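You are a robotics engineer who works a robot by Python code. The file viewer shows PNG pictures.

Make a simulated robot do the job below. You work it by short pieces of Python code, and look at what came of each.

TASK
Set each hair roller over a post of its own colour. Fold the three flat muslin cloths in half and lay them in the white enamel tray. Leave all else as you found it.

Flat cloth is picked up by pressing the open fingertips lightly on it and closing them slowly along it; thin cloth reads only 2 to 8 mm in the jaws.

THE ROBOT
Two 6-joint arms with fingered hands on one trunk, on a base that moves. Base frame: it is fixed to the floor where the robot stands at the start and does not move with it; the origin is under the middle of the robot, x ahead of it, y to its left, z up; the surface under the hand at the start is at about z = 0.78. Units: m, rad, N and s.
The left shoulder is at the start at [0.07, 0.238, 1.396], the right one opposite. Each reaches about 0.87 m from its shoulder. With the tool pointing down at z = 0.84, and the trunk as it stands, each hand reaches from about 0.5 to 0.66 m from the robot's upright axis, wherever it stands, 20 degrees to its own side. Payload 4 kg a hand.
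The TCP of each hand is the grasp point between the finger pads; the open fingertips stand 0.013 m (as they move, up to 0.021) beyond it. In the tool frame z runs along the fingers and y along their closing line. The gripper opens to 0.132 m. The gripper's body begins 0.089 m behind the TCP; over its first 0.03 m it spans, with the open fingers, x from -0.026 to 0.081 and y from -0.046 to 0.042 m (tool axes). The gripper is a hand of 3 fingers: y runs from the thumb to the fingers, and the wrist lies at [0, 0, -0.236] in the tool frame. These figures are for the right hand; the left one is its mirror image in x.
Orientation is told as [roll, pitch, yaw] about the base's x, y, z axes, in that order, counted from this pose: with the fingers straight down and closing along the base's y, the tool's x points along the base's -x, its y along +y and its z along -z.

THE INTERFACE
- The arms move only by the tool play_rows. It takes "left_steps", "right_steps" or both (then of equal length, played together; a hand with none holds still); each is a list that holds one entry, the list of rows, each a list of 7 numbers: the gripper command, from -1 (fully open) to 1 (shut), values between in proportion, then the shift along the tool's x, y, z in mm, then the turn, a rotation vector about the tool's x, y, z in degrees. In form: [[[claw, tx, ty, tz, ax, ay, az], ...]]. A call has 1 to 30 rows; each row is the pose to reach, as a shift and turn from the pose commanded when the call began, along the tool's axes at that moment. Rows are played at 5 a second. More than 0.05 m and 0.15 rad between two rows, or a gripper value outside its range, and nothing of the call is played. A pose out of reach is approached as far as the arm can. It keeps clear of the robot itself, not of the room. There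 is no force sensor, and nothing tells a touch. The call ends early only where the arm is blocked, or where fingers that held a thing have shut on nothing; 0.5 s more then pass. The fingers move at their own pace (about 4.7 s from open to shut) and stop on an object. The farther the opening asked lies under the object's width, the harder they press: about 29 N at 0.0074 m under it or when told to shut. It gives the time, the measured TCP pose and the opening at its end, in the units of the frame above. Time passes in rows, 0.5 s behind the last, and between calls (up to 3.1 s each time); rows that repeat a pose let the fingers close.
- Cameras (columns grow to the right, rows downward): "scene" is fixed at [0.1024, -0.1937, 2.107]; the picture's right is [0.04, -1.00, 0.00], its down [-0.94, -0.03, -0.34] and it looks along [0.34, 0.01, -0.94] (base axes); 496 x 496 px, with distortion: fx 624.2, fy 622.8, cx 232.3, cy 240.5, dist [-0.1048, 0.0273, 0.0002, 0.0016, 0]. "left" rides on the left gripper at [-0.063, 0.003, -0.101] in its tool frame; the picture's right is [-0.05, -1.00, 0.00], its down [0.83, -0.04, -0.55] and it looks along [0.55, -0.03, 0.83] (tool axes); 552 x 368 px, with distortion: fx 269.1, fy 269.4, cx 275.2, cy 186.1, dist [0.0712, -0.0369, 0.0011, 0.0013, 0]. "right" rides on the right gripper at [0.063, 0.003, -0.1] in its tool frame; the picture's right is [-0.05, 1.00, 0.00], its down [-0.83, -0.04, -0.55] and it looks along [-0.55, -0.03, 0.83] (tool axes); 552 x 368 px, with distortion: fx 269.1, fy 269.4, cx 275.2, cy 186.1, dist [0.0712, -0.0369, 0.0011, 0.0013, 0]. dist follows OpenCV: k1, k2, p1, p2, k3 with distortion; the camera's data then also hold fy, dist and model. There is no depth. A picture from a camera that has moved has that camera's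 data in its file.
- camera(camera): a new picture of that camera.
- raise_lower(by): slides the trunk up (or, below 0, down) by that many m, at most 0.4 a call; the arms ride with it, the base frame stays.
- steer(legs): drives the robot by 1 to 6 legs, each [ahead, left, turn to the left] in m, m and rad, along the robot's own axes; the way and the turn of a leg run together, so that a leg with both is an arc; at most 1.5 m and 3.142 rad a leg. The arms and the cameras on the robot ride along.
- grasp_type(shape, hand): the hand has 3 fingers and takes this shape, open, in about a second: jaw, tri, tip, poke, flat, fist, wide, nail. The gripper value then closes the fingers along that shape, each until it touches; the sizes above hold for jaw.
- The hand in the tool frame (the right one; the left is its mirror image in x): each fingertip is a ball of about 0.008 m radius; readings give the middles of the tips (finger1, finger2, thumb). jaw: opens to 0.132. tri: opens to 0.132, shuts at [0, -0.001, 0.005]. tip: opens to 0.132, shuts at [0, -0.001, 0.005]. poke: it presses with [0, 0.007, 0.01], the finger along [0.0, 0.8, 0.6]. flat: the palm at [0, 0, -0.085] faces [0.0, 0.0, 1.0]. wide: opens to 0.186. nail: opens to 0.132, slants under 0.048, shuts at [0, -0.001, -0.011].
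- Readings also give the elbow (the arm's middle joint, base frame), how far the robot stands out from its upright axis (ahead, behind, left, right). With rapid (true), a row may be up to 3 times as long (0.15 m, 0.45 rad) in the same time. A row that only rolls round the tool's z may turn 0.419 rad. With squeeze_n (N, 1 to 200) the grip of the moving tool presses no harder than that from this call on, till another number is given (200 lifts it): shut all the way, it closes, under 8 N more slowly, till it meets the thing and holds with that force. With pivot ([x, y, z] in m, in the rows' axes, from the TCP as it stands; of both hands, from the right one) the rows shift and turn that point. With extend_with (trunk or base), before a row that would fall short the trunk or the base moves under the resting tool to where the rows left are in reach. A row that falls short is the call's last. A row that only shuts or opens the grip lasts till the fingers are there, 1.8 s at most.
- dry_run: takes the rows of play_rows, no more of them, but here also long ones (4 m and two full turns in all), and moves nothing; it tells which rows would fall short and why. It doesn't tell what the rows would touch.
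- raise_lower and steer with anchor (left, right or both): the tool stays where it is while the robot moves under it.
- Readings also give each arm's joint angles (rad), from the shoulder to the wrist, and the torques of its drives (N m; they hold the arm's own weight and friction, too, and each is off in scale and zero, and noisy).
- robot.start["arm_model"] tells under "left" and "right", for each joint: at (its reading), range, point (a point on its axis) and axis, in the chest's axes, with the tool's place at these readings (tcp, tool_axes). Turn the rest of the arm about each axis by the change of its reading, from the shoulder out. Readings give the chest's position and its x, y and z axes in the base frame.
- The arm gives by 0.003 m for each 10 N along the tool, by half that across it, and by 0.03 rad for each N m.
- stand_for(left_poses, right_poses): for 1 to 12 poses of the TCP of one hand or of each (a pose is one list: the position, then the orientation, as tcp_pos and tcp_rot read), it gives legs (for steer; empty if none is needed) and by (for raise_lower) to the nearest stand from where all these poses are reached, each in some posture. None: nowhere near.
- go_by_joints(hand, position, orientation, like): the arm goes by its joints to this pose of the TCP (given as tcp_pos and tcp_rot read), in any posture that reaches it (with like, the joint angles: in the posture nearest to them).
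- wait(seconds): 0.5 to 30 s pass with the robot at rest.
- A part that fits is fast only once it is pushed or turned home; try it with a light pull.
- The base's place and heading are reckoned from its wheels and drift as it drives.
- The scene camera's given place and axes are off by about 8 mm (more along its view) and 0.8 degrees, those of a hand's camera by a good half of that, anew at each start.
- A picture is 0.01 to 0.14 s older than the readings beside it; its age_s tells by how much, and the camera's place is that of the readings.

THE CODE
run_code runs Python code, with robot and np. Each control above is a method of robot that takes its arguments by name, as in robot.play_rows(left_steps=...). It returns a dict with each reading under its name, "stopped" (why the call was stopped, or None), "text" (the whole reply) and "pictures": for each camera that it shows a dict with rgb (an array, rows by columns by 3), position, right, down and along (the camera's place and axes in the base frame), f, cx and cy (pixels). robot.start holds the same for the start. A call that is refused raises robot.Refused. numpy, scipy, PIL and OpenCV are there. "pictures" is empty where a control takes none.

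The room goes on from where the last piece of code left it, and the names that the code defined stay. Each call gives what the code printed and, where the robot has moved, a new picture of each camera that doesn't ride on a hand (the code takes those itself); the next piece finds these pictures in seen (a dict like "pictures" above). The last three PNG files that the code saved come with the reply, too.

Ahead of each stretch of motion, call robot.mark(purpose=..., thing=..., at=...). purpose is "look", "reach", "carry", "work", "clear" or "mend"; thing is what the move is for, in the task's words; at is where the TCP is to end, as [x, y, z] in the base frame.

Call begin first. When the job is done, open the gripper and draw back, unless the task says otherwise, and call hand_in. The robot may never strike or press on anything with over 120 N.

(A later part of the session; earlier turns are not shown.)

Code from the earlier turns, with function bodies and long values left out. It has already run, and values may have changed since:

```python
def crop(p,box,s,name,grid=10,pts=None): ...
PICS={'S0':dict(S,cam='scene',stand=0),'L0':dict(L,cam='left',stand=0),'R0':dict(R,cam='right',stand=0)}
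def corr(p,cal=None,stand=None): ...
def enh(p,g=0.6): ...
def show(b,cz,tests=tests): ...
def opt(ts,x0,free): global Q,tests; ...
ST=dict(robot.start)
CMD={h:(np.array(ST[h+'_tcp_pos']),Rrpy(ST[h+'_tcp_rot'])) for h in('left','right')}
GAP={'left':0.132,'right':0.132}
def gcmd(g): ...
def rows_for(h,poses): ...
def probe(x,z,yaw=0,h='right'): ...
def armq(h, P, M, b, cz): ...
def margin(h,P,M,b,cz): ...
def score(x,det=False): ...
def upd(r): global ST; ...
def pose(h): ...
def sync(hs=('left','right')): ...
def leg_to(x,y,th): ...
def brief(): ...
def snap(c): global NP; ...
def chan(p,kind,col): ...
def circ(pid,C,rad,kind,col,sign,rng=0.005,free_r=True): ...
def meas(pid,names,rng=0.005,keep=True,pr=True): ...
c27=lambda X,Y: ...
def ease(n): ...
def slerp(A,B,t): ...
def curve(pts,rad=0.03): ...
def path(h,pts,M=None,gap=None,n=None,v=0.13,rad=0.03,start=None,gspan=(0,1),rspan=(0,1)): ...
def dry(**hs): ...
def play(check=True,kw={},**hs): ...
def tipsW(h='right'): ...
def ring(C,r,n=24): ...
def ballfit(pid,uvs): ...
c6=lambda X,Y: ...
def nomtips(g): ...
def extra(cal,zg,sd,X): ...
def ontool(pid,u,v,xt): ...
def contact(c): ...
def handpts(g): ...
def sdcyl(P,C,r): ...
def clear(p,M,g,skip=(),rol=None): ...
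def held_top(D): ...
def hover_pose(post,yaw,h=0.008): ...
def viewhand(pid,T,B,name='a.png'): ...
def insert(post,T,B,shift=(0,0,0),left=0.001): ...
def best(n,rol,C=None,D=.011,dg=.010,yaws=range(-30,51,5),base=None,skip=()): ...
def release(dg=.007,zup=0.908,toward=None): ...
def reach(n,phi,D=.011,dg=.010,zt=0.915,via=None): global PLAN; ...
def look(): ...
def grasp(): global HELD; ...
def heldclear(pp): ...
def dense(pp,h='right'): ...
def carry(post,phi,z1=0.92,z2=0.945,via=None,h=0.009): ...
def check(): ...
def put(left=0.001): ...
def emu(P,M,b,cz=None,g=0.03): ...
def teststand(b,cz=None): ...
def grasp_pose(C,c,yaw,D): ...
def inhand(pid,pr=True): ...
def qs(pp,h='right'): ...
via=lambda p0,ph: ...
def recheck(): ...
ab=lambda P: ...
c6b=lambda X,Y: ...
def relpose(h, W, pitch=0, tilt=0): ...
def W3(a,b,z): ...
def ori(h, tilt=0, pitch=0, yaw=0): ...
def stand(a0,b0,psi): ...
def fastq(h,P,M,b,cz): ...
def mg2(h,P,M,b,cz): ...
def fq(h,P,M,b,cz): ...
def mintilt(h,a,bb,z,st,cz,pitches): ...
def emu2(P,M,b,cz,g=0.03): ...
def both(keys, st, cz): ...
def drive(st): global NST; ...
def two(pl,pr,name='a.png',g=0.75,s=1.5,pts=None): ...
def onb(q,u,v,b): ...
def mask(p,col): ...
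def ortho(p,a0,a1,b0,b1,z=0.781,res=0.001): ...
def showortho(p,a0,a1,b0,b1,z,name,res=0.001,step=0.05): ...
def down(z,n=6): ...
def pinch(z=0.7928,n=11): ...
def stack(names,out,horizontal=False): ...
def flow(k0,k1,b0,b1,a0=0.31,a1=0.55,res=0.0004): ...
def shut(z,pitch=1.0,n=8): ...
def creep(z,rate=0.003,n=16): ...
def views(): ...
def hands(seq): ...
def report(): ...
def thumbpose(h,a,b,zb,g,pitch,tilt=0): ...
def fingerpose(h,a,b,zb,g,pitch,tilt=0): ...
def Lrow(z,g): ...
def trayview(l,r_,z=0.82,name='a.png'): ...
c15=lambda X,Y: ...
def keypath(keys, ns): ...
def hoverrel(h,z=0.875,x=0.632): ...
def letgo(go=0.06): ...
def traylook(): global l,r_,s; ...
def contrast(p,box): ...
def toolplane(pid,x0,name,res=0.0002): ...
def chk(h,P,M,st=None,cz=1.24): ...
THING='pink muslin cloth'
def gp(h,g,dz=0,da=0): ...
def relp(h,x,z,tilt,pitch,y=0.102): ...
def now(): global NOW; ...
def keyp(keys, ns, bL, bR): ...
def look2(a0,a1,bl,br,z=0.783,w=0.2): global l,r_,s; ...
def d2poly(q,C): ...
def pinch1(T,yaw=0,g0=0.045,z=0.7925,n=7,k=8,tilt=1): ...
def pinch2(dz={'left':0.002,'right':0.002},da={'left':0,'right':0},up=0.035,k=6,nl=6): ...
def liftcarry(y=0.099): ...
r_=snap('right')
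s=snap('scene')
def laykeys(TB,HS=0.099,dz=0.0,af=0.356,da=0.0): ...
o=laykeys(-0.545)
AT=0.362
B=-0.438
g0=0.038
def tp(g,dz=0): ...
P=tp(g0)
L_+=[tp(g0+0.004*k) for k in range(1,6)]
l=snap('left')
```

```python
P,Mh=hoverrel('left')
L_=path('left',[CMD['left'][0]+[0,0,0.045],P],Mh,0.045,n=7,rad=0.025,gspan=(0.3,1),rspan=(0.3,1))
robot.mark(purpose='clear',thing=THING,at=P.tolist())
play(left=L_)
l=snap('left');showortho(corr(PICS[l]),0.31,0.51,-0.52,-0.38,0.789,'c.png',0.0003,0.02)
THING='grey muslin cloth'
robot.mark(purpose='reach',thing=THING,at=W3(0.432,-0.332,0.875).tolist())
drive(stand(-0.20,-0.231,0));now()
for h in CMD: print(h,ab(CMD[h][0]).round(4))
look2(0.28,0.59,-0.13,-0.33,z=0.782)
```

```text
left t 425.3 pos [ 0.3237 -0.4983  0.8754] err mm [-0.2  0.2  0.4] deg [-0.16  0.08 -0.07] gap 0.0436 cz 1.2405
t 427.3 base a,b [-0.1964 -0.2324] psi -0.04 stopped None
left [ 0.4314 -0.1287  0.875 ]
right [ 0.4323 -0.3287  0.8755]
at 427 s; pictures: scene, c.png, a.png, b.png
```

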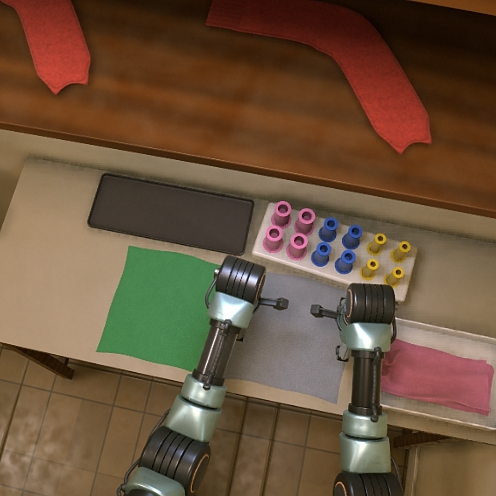

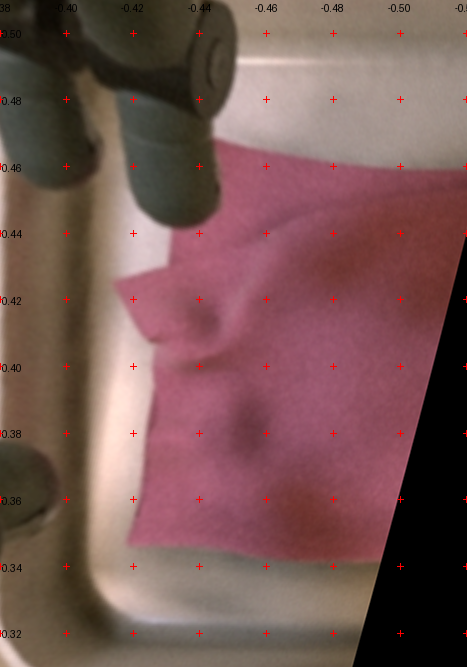

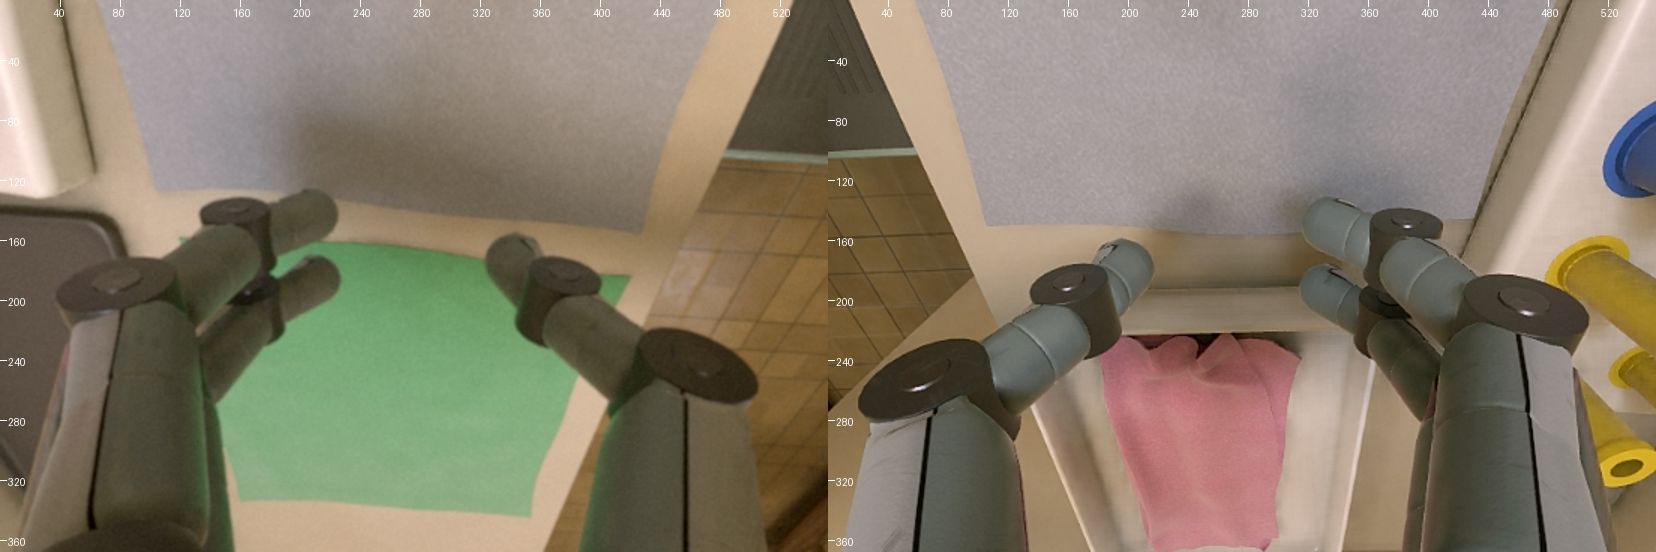

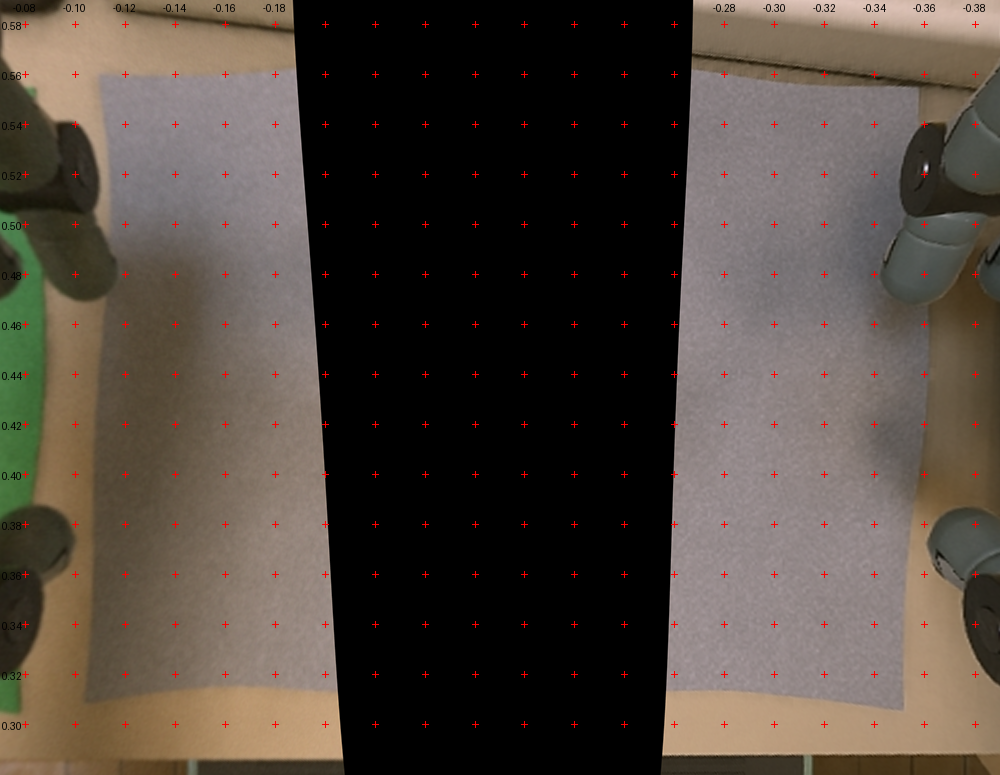

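```python
def pinch(T,yaw=0,g0=0.04,z=0.7925,n=7,tilt=1,up=0.03):
    o={};k=int(np.ceil(g0/0.0033))
    for h,(a,b) in T.items():
        P=W3(a,b,z);M=ori(h,tilt,0,yaw)
        o[h]=path(h,[P+[0,0,0.03],P],M,g0,n=n,rspan=(0,0.7),gspan=(0,0.4),rad=0.02)+[(P,M,g0)]
        o[h]+=[(P+[0,0,0.0018*np.clip((j-k+6)/6,0,1)],M,max(0,g0-0.0033*j)) for j in range(1,k+1)]
        q=o[h][-1][0];o[h]+=[(q+[0,0,0.0003],M,0),(q+[0,0,0.0006],M,0),(q+[0,0,0.0012],M,0)]
        o[h]+=path(h,[q+[0,0,up]],M,0,n=5,start=o[h][-1])
        print(h,len(o[h]),float(chk(h,P,M)))
    robot.mark(purpose='reach',thing=THING,at=W3(*T['right'],z).tolist())
    play(**o)
pinch({'left':(0.437,-0.135),'right':(0.4315,-0.337)},-1.5)
look2(0.30,0.57,-0.135,-0.337)
showortho(corr(PICS[s]),0.27,0.60,-0.40,-0.07,0.783,'c.png',0.0005,0.02)
```

```text
left 29 0.092
right 29 0.083
left t 430.6 pos [ 0.4087 -0.2049  0.7955] err mm [ -0.3  -0.2 -28.8] deg [-0.03  0.01  0.19] gap 0.0333 cz 1.2406
right t 430.6 pos [ 0.3689 -0.403   0.7955] err mm [ -1.7   0.  -28.8] deg [-0.06  0.13 -0.1 ] gap 0.0331 cz 1.2406
STOPPED stopped in row 10 (right hand): the held thing left the tool; the commanded pose is now the measured one t: 430.6
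left_tcp_pos: [0.4087, -0.2049, 0.7955]
left_tcp_rot: [0.0, -0.018, -1.758]
left_finger_gap: 0.0333
left_shape: jaw
left_fingertips: [[-0.0118, 0.026, 0.0049], [0.0122, 0.0227, 0.0056], [0.0005, -0.0249, 0.0042]]
left_joint angles: [0.857, -0.243, 0.0, 0.709, -0.141, -1.576, 0.155]
left_joint torques: [15.74, -3.73, -0.36, 4.52, 0.27, 0.24, 0.11]
left_elbow: [0.112, -0.09, 1.06]
right_tcp
Traceback (most recent call last):
  File "code132", line 13, in <module>
    pinch({'left':(0.437,-0.135),'right':(0.4315,-0.337)},-1.5)
    ~~~~~^^^^^^^^^^^^^^^^^^^^^^^^^^^^^^^^^^^^^^^^^^^^^^^^^^^^^^
  File "code132", line 12, in pinch
    play(**o)
    ~~~~^^^^^
  File "code17", line 38, in play
    if r['stopped']: print('STOPPED',r['stopped'],r['text'][:400]);sync(list(hs));raise RuntimeError('stopped')
                                                                                  ^^^^^^^^^^^^^^^^^^^^^^^^^^^^^
RuntimeError: stopped
at 431 s; pictures: scene
```

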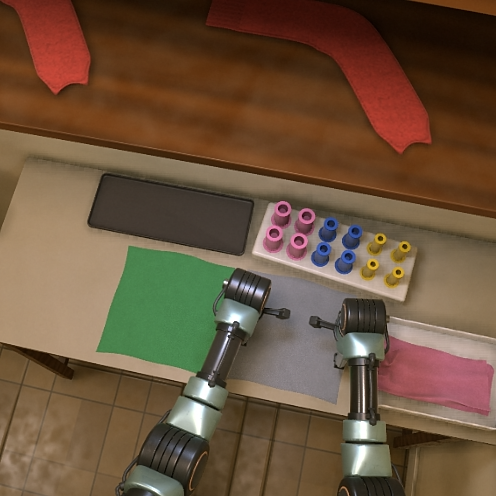

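```python
for h in CMD: GAP[h]=0.0334;print(h,[ab(t).round(4) for t in tipsW(h)])
look2(0.30,0.57,-0.135,-0.337)
print(ST['text'][:200] if 'text' in ST else '')
```

```text
left [array([ 0.4624, -0.1478,  0.7908]), array([ 0.4597, -0.1237,  0.7897]), array([ 0.4118, -0.1343,  0.7913])]
right [array([ 0.4548, -0.3257,  0.7892]), array([ 0.4535, -0.3499,  0.7903]), array([ 0.4034, -0.3364,  0.791 ])]
t: 430.6
left_tcp_pos: [0.4087, -0.2049, 0.7955]
left_tcp_rot: [0.0, -0.018, -1.758]
left_finger_gap: 0.0333
left_shape: jaw
left_fingertips: [[-0.0118, 0.026, 0.0049], [0.0122, 0.0227, 0.0056], [0.00
at 431 s; pictures: a.png, b.png
```

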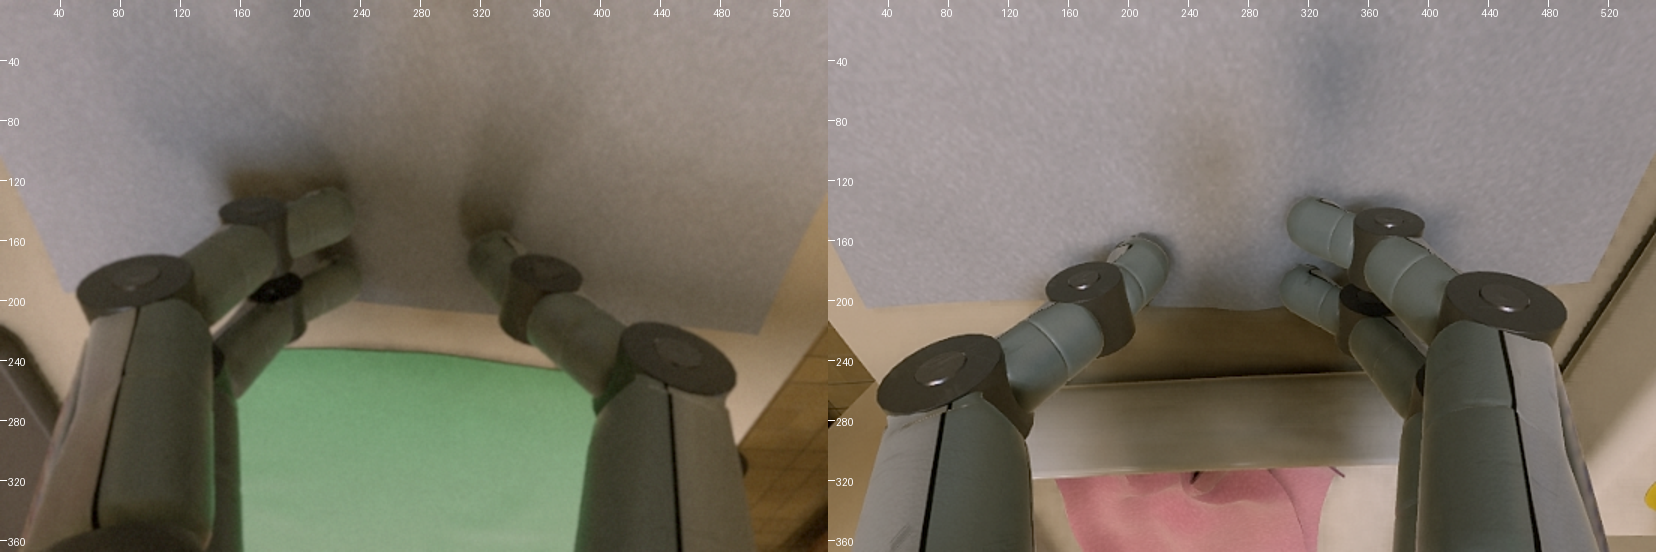

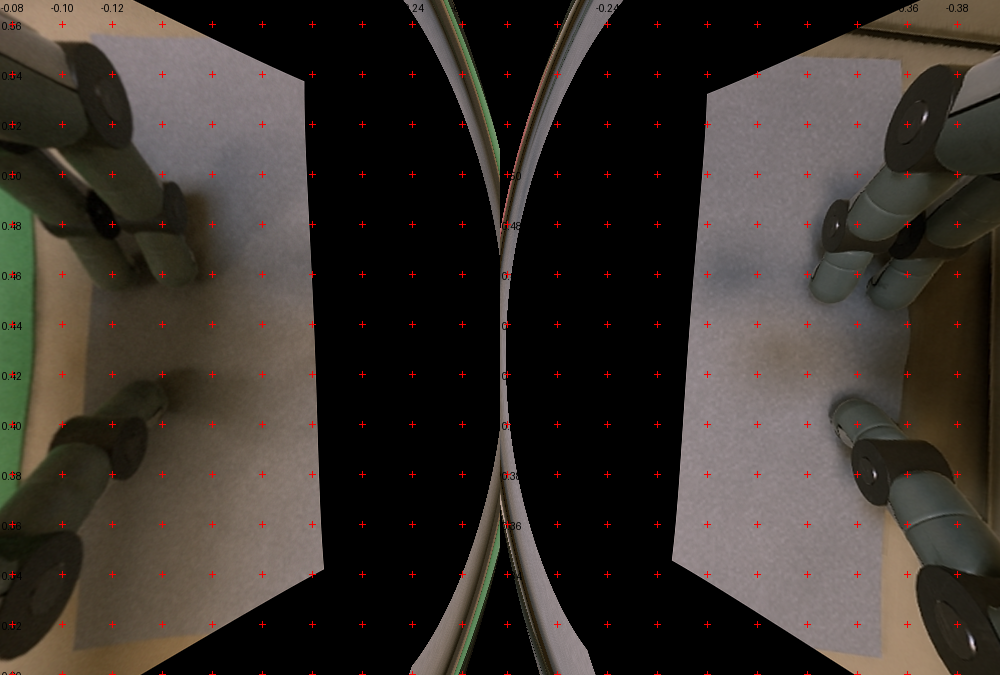

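```python
def ramp(T,yaw,g0,k,z=0.7925,tilt=1):
    o={}
    for h,(a,b) in T.items():
        P=W3(a,b,z);M=ori(h,tilt,0,yaw)
        o[h]=[(P,M,g0)]+[(P,M,g0-0.0033*j) for j in range(1,k+1)]
    play(**o)
TG={'left':(0.436,-0.135),'right':(0.429,-0.337)}
robot.mark(purpose='reach',thing=THING,at=W3(*TG['right'],0.7925).tolist())
ramp(TG,-1.5,0.0334,5)
for h in CMD: print(h,[ab(t).round(4) for t in tipsW(h)])
look2(0.30,0.57,-0.135,-0.337)
```

```text
left t 433.6 pos [ 0.4098 -0.2047  0.7946] err mm [ 1.8 -0.2  2.1] deg [-0.02 -0.23  0.14] gap 0.0122 cz 1.2406
right t 433.6 pos [ 0.3685 -0.4027  0.7941] err mm [ 0.4 -0.1  1.6] deg [ 0.05  0.11 -0.1 ] gap 0.0193 cz 1.2406
left [array([ 0.4511, -0.1472,  0.791 ]), array([ 0.4509, -0.1235,  0.789 ]), array([ 0.4249, -0.1344,  0.7914])]
right [array([ 0.446 , -0.3253,  0.7901]), array([ 0.4427, -0.3493,  0.7903]), array([ 0.4119, -0.3372,  0.7921])]
at 434 s; pictures: scene, a.png, b.png
```

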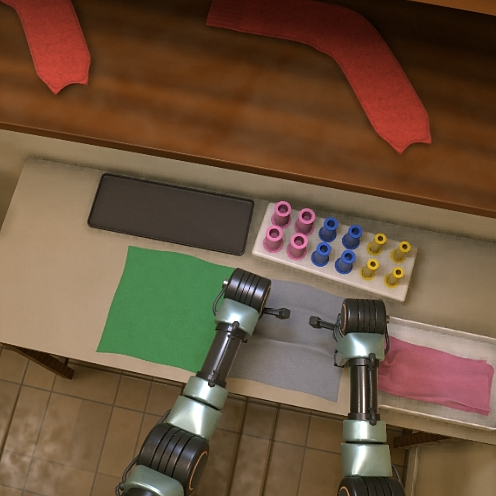

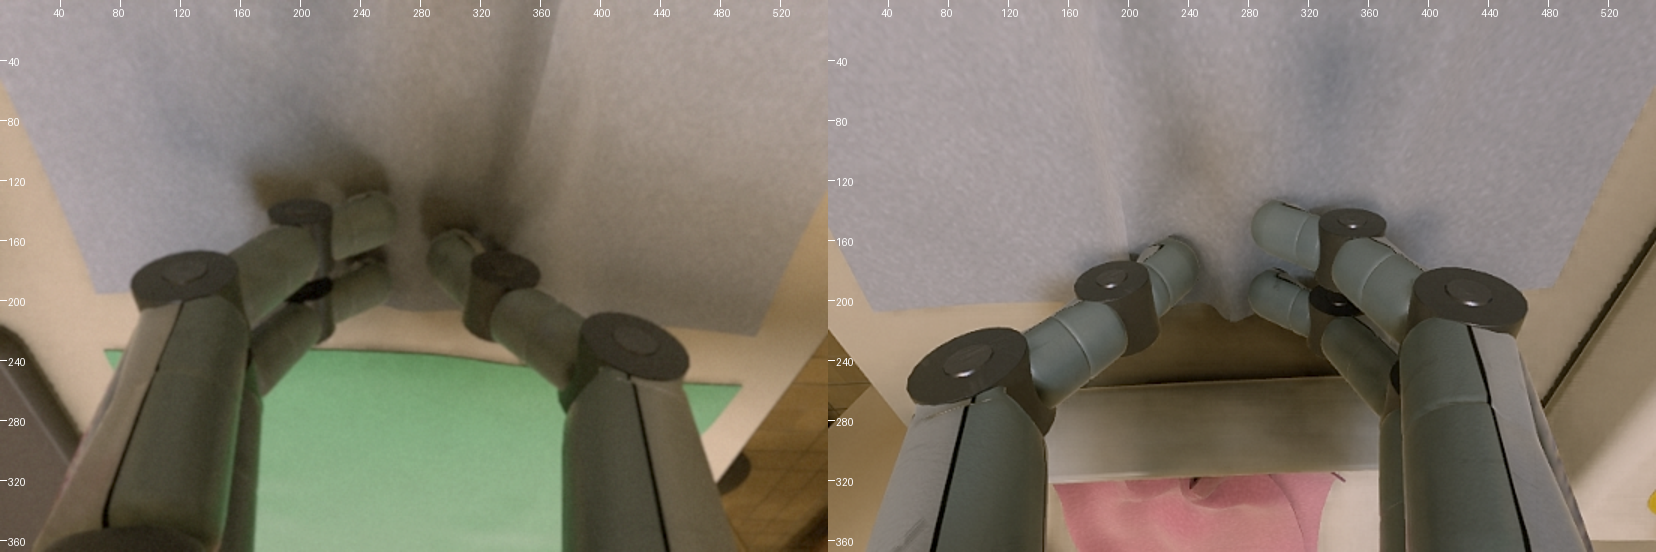

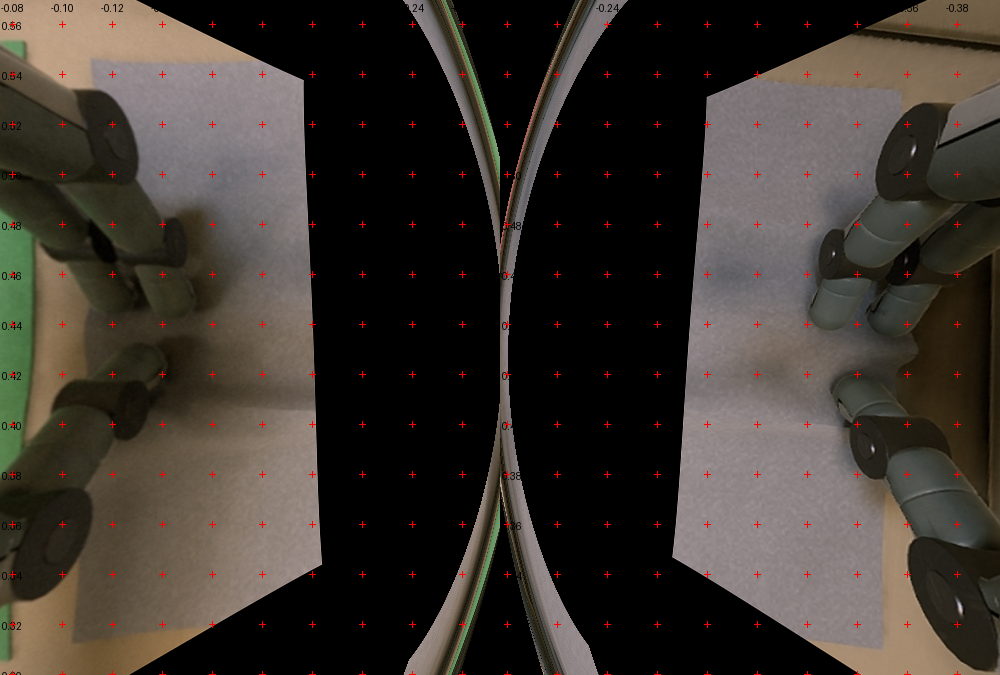

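```python
def pp(h,a,b,z,g,yaw=0,dth=0.0017,tilt=0.5):
    # pitch keeps the thumb tip dth lower than at pitch 0
    return (W3(a,b,z),ori(h,tilt,np.degrees(dth/(max(g,0.008)+0.017)),yaw),g)
a_,b_=0.425,-0.135
L_=[pp('left',0.435,b_,0.798,0.017,-1.5,0.0005)]+[pp('left',0.435-0.01*k/6,b_,0.799,0.017+0.026*k/6,-1.5) for k in range(1,7)]
L_+=[pp('left',a_,b_,0.796,0.043,-1.5),pp('left',a_,b_,0.7927,0.043,-1.5),pp('left',a_,b_,0.7927,0.043,-1.5)]
L_+=[pp('left',a_,b_,0.7927,0.043-0.0033*j,-1.5) for j in range(1,8)]
robot.mark(purpose='mend',thing=THING,at=L_[-1][0].tolist())
play(left=L_)
for h in CMD: print(h,[ab(t).round(4) for t in tipsW(h)])
look2(0.30,0.57,-0.135,-0.337)
```

```text
left t 437.5 pos [ 0.3969 -0.2029  0.7917] err mm [-0.3 -0.2 -1. ] deg [-0.06  0.07  0.15] gap 0.0133 cz 1.2405
left [array([ 0.4335, -0.1476,  0.7903]), array([ 0.4342, -0.1233,  0.7897]), array([ 0.419 , -0.1354,  0.7913])]
right [array([ 0.4473, -0.3253,  0.7899]), array([ 0.4453, -0.3486,  0.7912]), array([ 0.4107, -0.3368,  0.7911])]
at 438 s; pictures: scene, a.png, b.png
```

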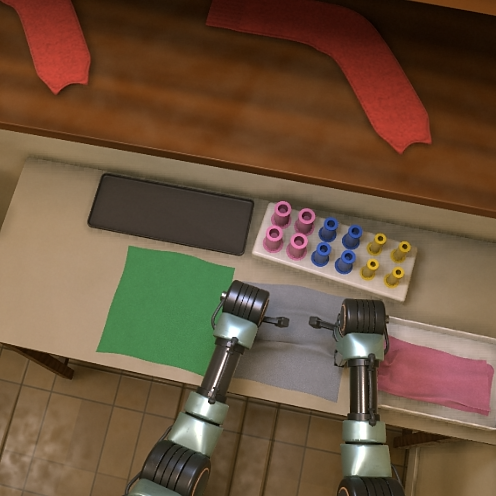

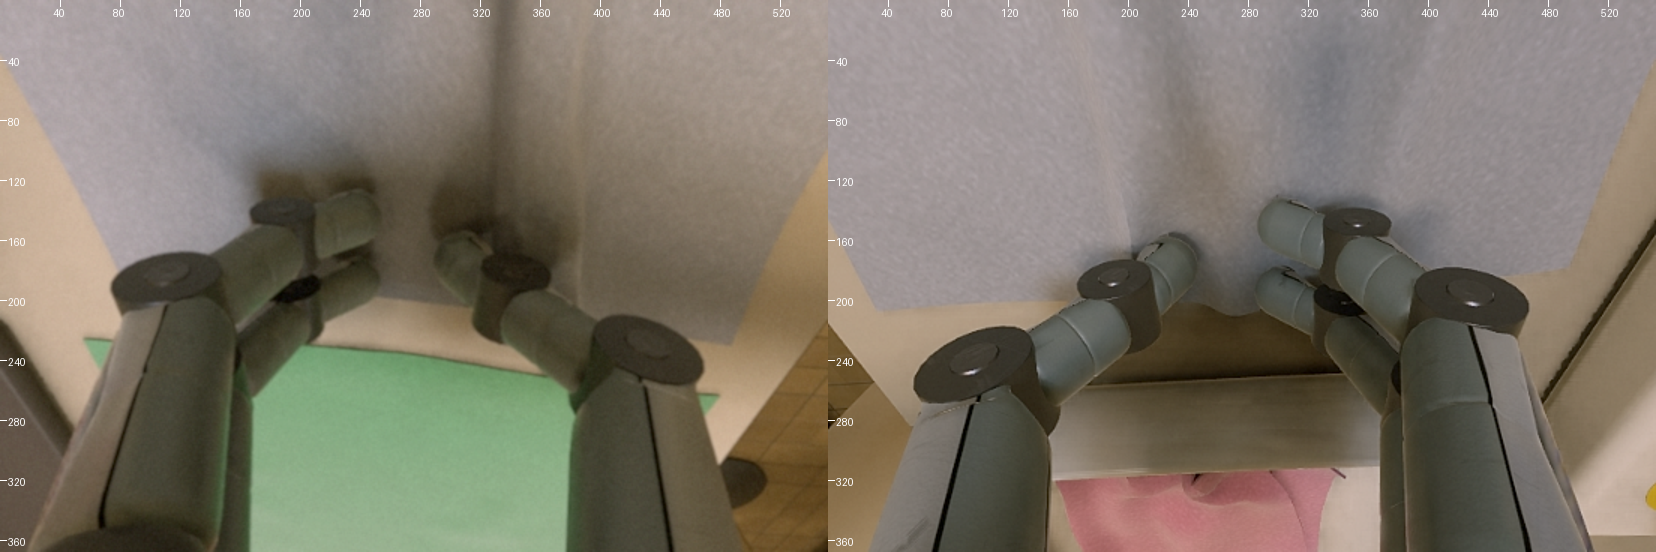

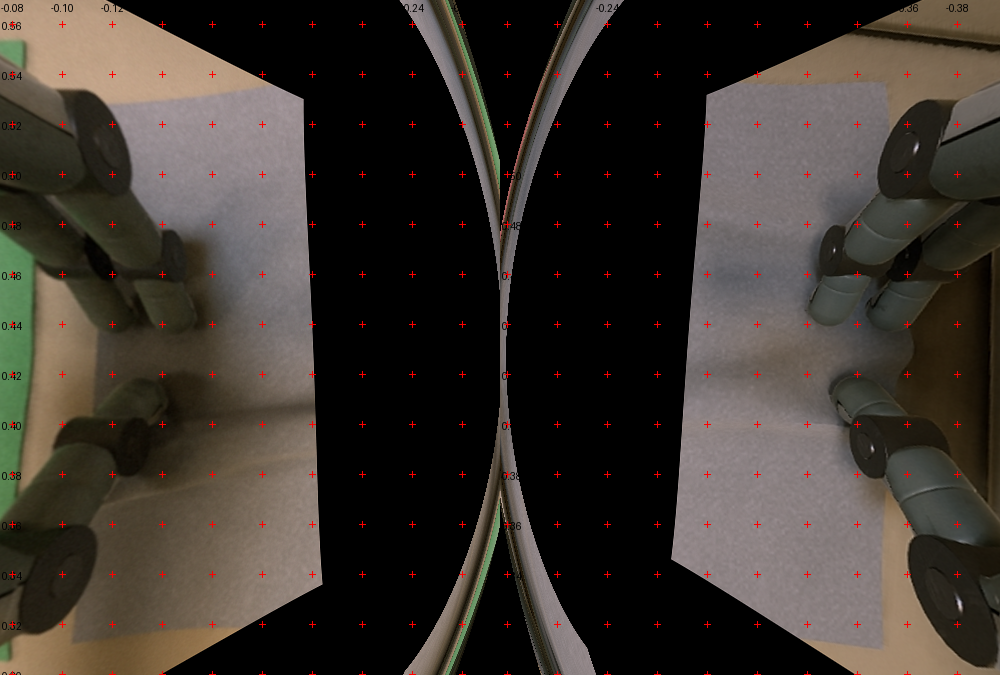

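```python
p,M=CMD['left'];P=W3(0.417,-0.136,0.822)
L_=path('left',[p+[0,0,0.018],P],ori('left',1,0.6,-1.5),0.048,n=6,rad=0.01,gspan=(0.15,1))
robot.mark(purpose='mend',thing=THING,at=P.tolist())
play(left=L_)
l=snap('left');crop(contrast(PICS[l],(120,0,480,190)),(20,0,552,260),3,'a.png',20)
showortho(contrast(corr(PICS[l]),(120,0,480,190)),0.29,0.56,-0.22,-0.08,0.783,'b.png',0.0003,0.02)
s=snap('scene');crop(contrast(PICS[s],(270,300,335,385)),(215,260,365,410),6,'c.png',10)
```

```text
left t 440.4 pos [ 0.3895 -0.2025  0.8207] err mm [ 0.4 -0.1 -1.3] deg [-0.1  -0.07  0.2 ] gap 0.0472 cz 1.2406
at 440 s; pictures: scene, a.png, b.png, c.png
```

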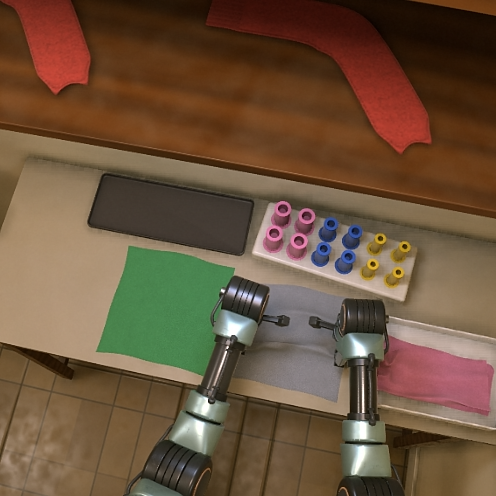

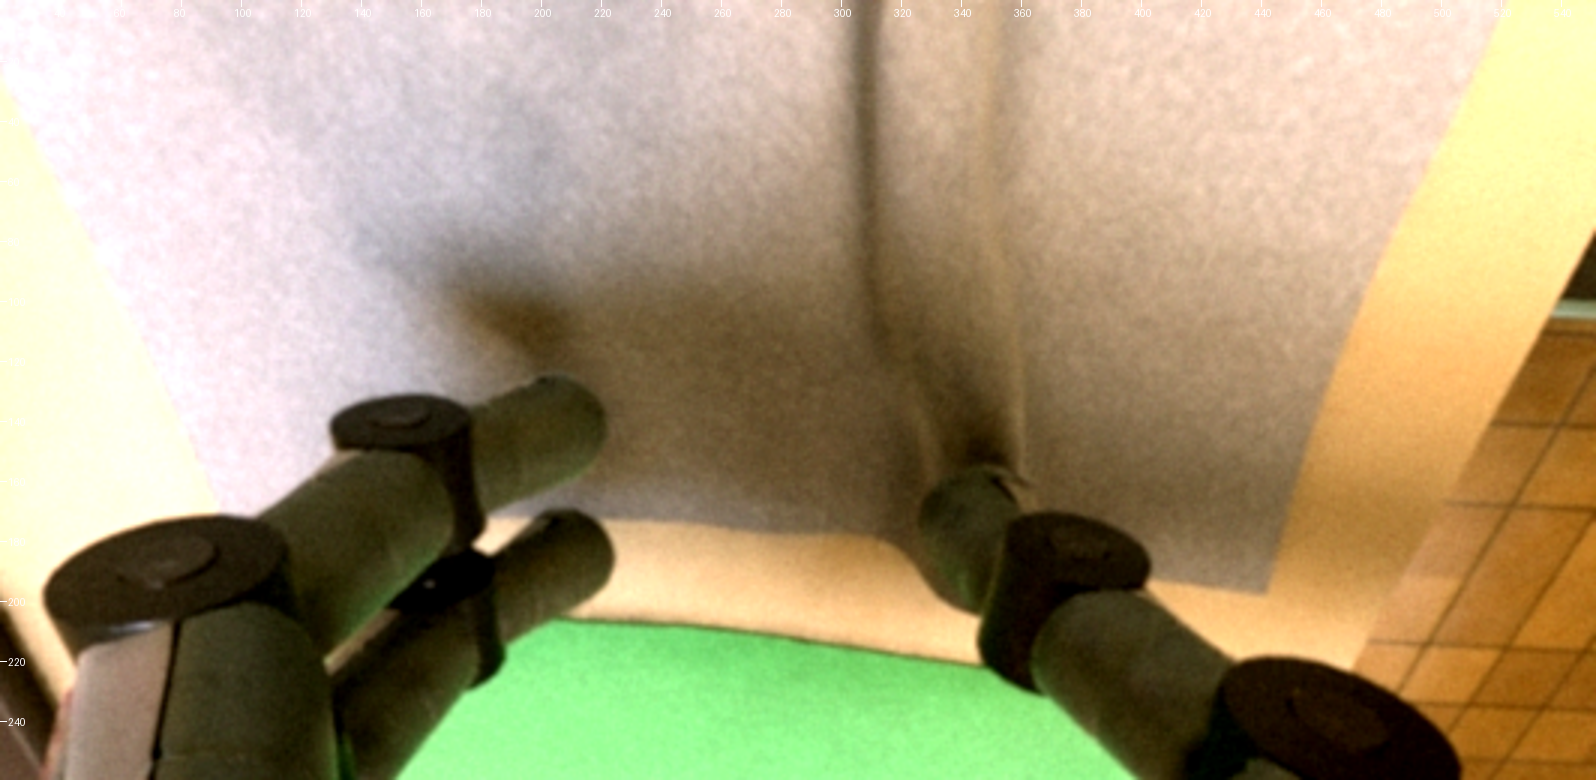

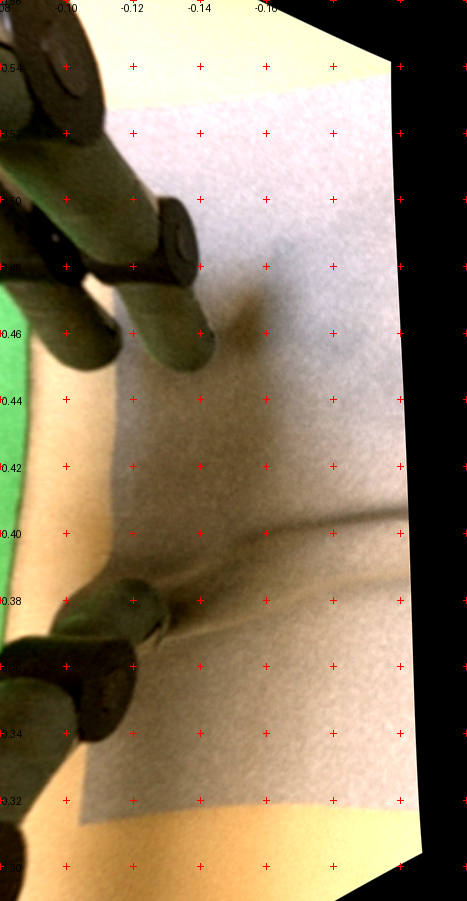

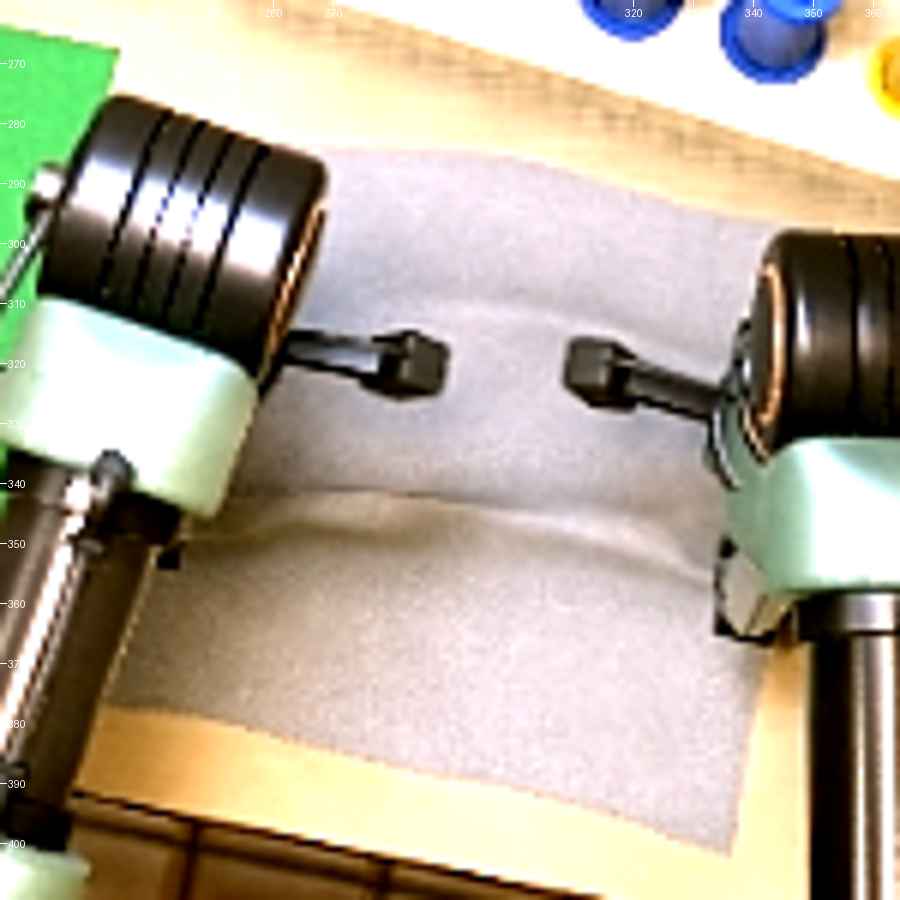

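```python
B=-0.136;g=0.045
def fp(a,zb,pt,g=0.045): 
    M=ori('left',0,pt,-1.5);return (W3(a,B,zb+.008)-M@np.array([0,g/2+.008,.0055]),M,g)
P=fp(0.434,0.7795,-6)
L_=path('left',[P[0]+[0,0,0.012],P[0]],P[1],g,n=5,rad=0.008,rspan=(0,0.8),gspan=(0,0.4))
L_+=[fp(0.434+0.034*t,0.7793,-6+2*t) for t in ease(6)]
L_+=[fp(0.468,0.7793+0.0012*t,-4+7*t) for t in ease(4)]
print([float(chk('left',*p[:2])) for p in L_[::2]])
robot.mark(purpose='mend',thing=THING,at=L_[-1][0].tolist())
play(left=L_)
for h in CMD: print(h,[ab(t).round(4) for t in tipsW(h)])
print(ST['left_fingertips'],ST['left_joint torques'])
look2(0.30,0.57,-0.135,-0.337)
```

```text
[0.028, 0.049, 0.062, 0.08, 0.079, 0.034, 0.093, 0.055]
left t 443.9 pos [ 0.4088 -0.2041  0.7918] err mm [-0.5  0.8 -0.6] deg [ 0.06  0.3  -0.1 ] gap 0.0344 cz 1.2404
left [array([ 0.4574, -0.1473,  0.7904]), array([ 0.4585, -0.1229,  0.791 ]), array([ 0.422 , -0.1339,  0.7924])]
right [array([ 0.4461, -0.3255,  0.7907]), array([ 0.4447, -0.3497,  0.7904]), array([ 0.4127, -0.3365,  0.7909])]
[[-0.0122, 0.021, 0.0024], [0.0122, 0.0214, 0.0018], [0.0002, -0.0146, -0.0013]] [17.0, -3.39, -0.4, 5.57, 0.17, 0.04, 0.03]
at 445 s; pictures: scene, a.png, b.png
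```

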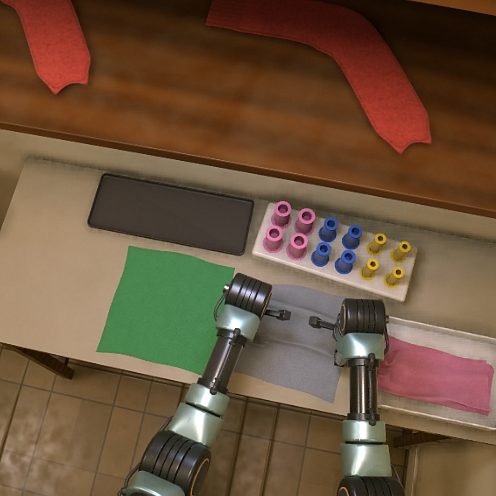

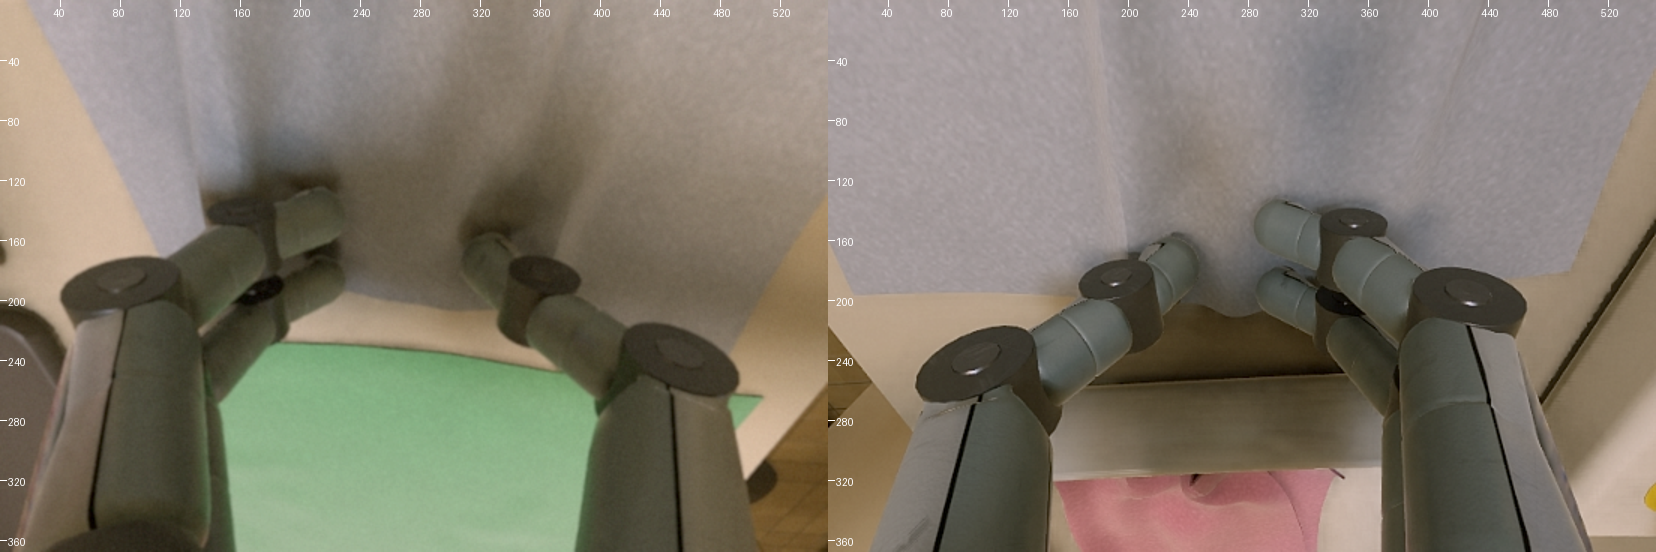

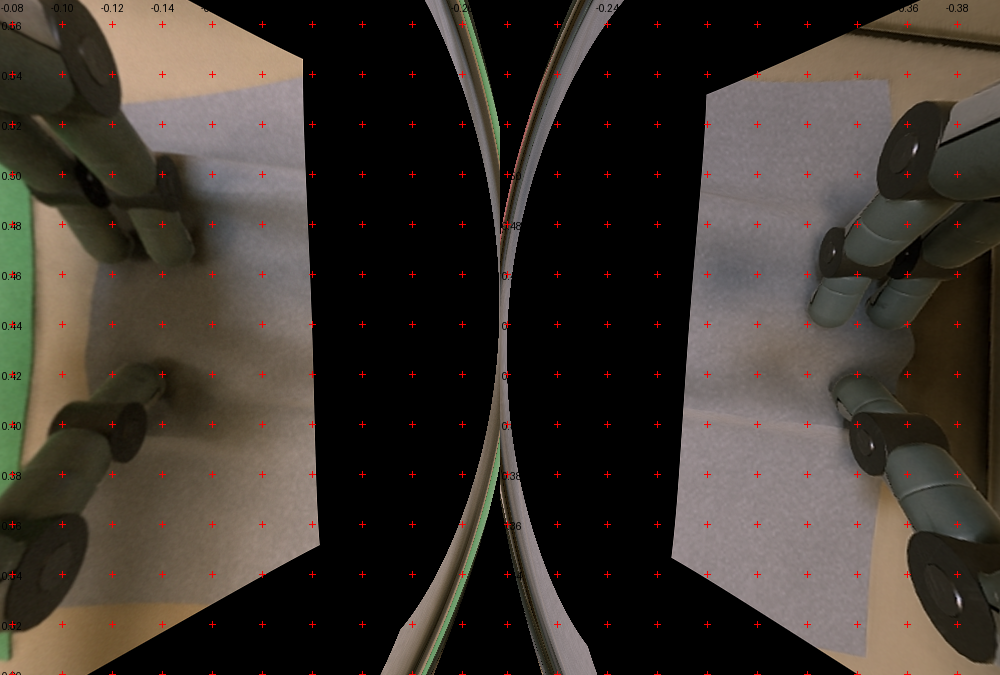

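```python
def play_resume(o,tries=4):
    # plays the rows; after the false lost-hold stop it goes on from the row where it stopped
    import re
    for _ in range(tries):
        try: return play(**o)
        except RuntimeError as e:
            m=re.search(r'stopped in row (\d+).*held thing left',ST['stopped'] or '')
            if not m: raise
            i=max(int(m.group(1))-1,0);o={h:v[i:] for h,v in o.items()}
            print('resume at',i)
    raise RuntimeError('too many stops')
a_,b_=0.435,-0.136;g0=0.070
L_=[pp('left',0.437,b_,0.7975,0.048,-1.5,0.002)]+[pp('left',a_,b_,0.801,0.048+(g0-0.048)*k/4,-1.5,0.0012) for k in range(1,5)]
L_+=[pp('left',a_,b_,0.797,g0,-1.5,0.0012),pp('left',a_,b_,0.7927,g0,-1.5,0.0012)]
gs=list(np.arange(g0-0.004,0.03,-0.004))+list(np.linspace(0.027,0,9))
L_+=[pp('left',a_,b_,0.7927+0.0015*np.clip((0.016-g)/0.016,0,1),g,-1.5,0.0012*min(1,(g+0.017)/0.04)) for g in gs]
L_+=[(L_[-1][0]+[0,0,0.0003],L_[-1][1],0)]*2
pr,Mr=CMD['right'];gr=GAP['right'];nR=7
R_=[(pr,Mr,gr)]*(len(L_)-nR)+[(pr+[0,0,0.0018*min(1,j/5)],Mr,max(0,gr-0.0034*j)) for j in range(1,nR+1)]
print(len(L_),len(R_))
robot.mark(purpose='mend',thing=THING,at=L_[-1][0].tolist())
play_resume({'left':L_,'right':R_})
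for h in CMD: print(h,[ab(t).round(4) for t in tipsW(h)])
look2(0.30,0.57,-0.135,-0.337)
```

```text
27 27
left t 454.2 pos [ 0.4077 -0.2063  0.7932] err mm [ 0.8 -1.  -1.3] deg [ 0.06 -0.22 -0.2 ] gap 0.0045 cz 1.2405
right t 454.2 pos [ 0.3687 -0.4029  0.7936] err mm [ 0.6 -0.3 -0.7] deg [-0.    0.12  0.02] gap 0.0038 cz 1.2405
left [array([ 0.4419, -0.149 ,  0.7902]), array([ 0.4435, -0.1251,  0.79  ]), array([ 0.4311, -0.1371,  0.793 ])]
right [array([ 0.4293, -0.3246,  0.7937]), array([ 0.4363, -0.3493,  0.7905]), array([ 0.4314, -0.3373,  0.7963])]
at 454 s; pictures: scene, a.png, b.png
```

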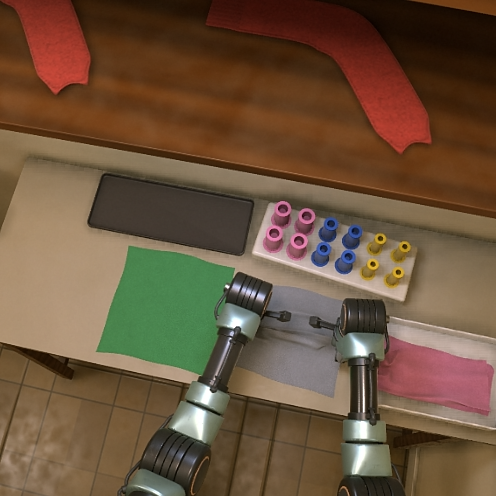

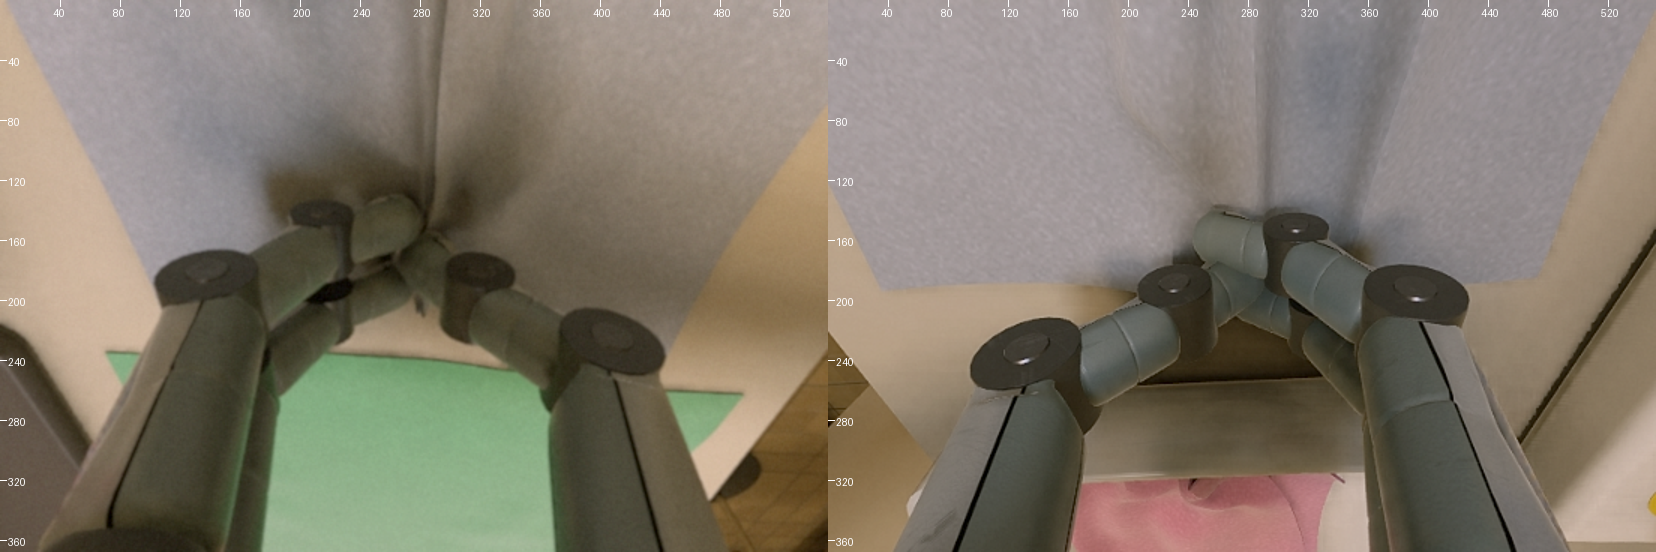

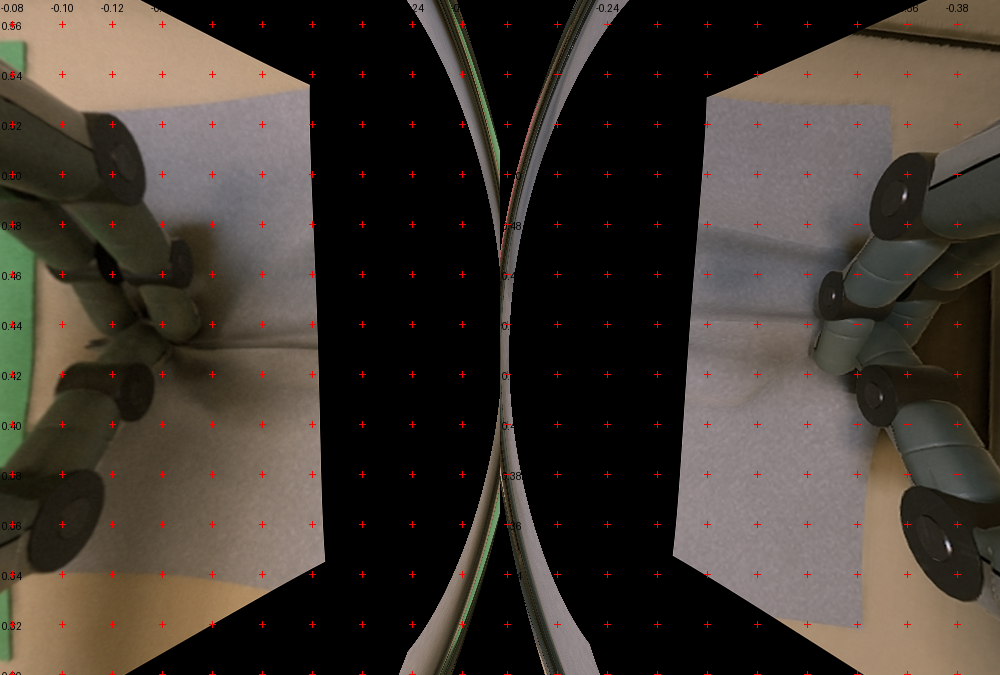

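```python
crop(contrast(PICS[r_],(60,0,480,180)),(140,0,440,260),4,'a.png',20)
crop(contrast(PICS[s],(270,300,335,385)),(215,260,365,410),6,'c.png',10)
crop(contrast(PICS[l],(120,0,480,190)),(160,0,400,240),4,'b.png',20)
```

```text
at 454 s; pictures: a.png, c.png, b.png
```

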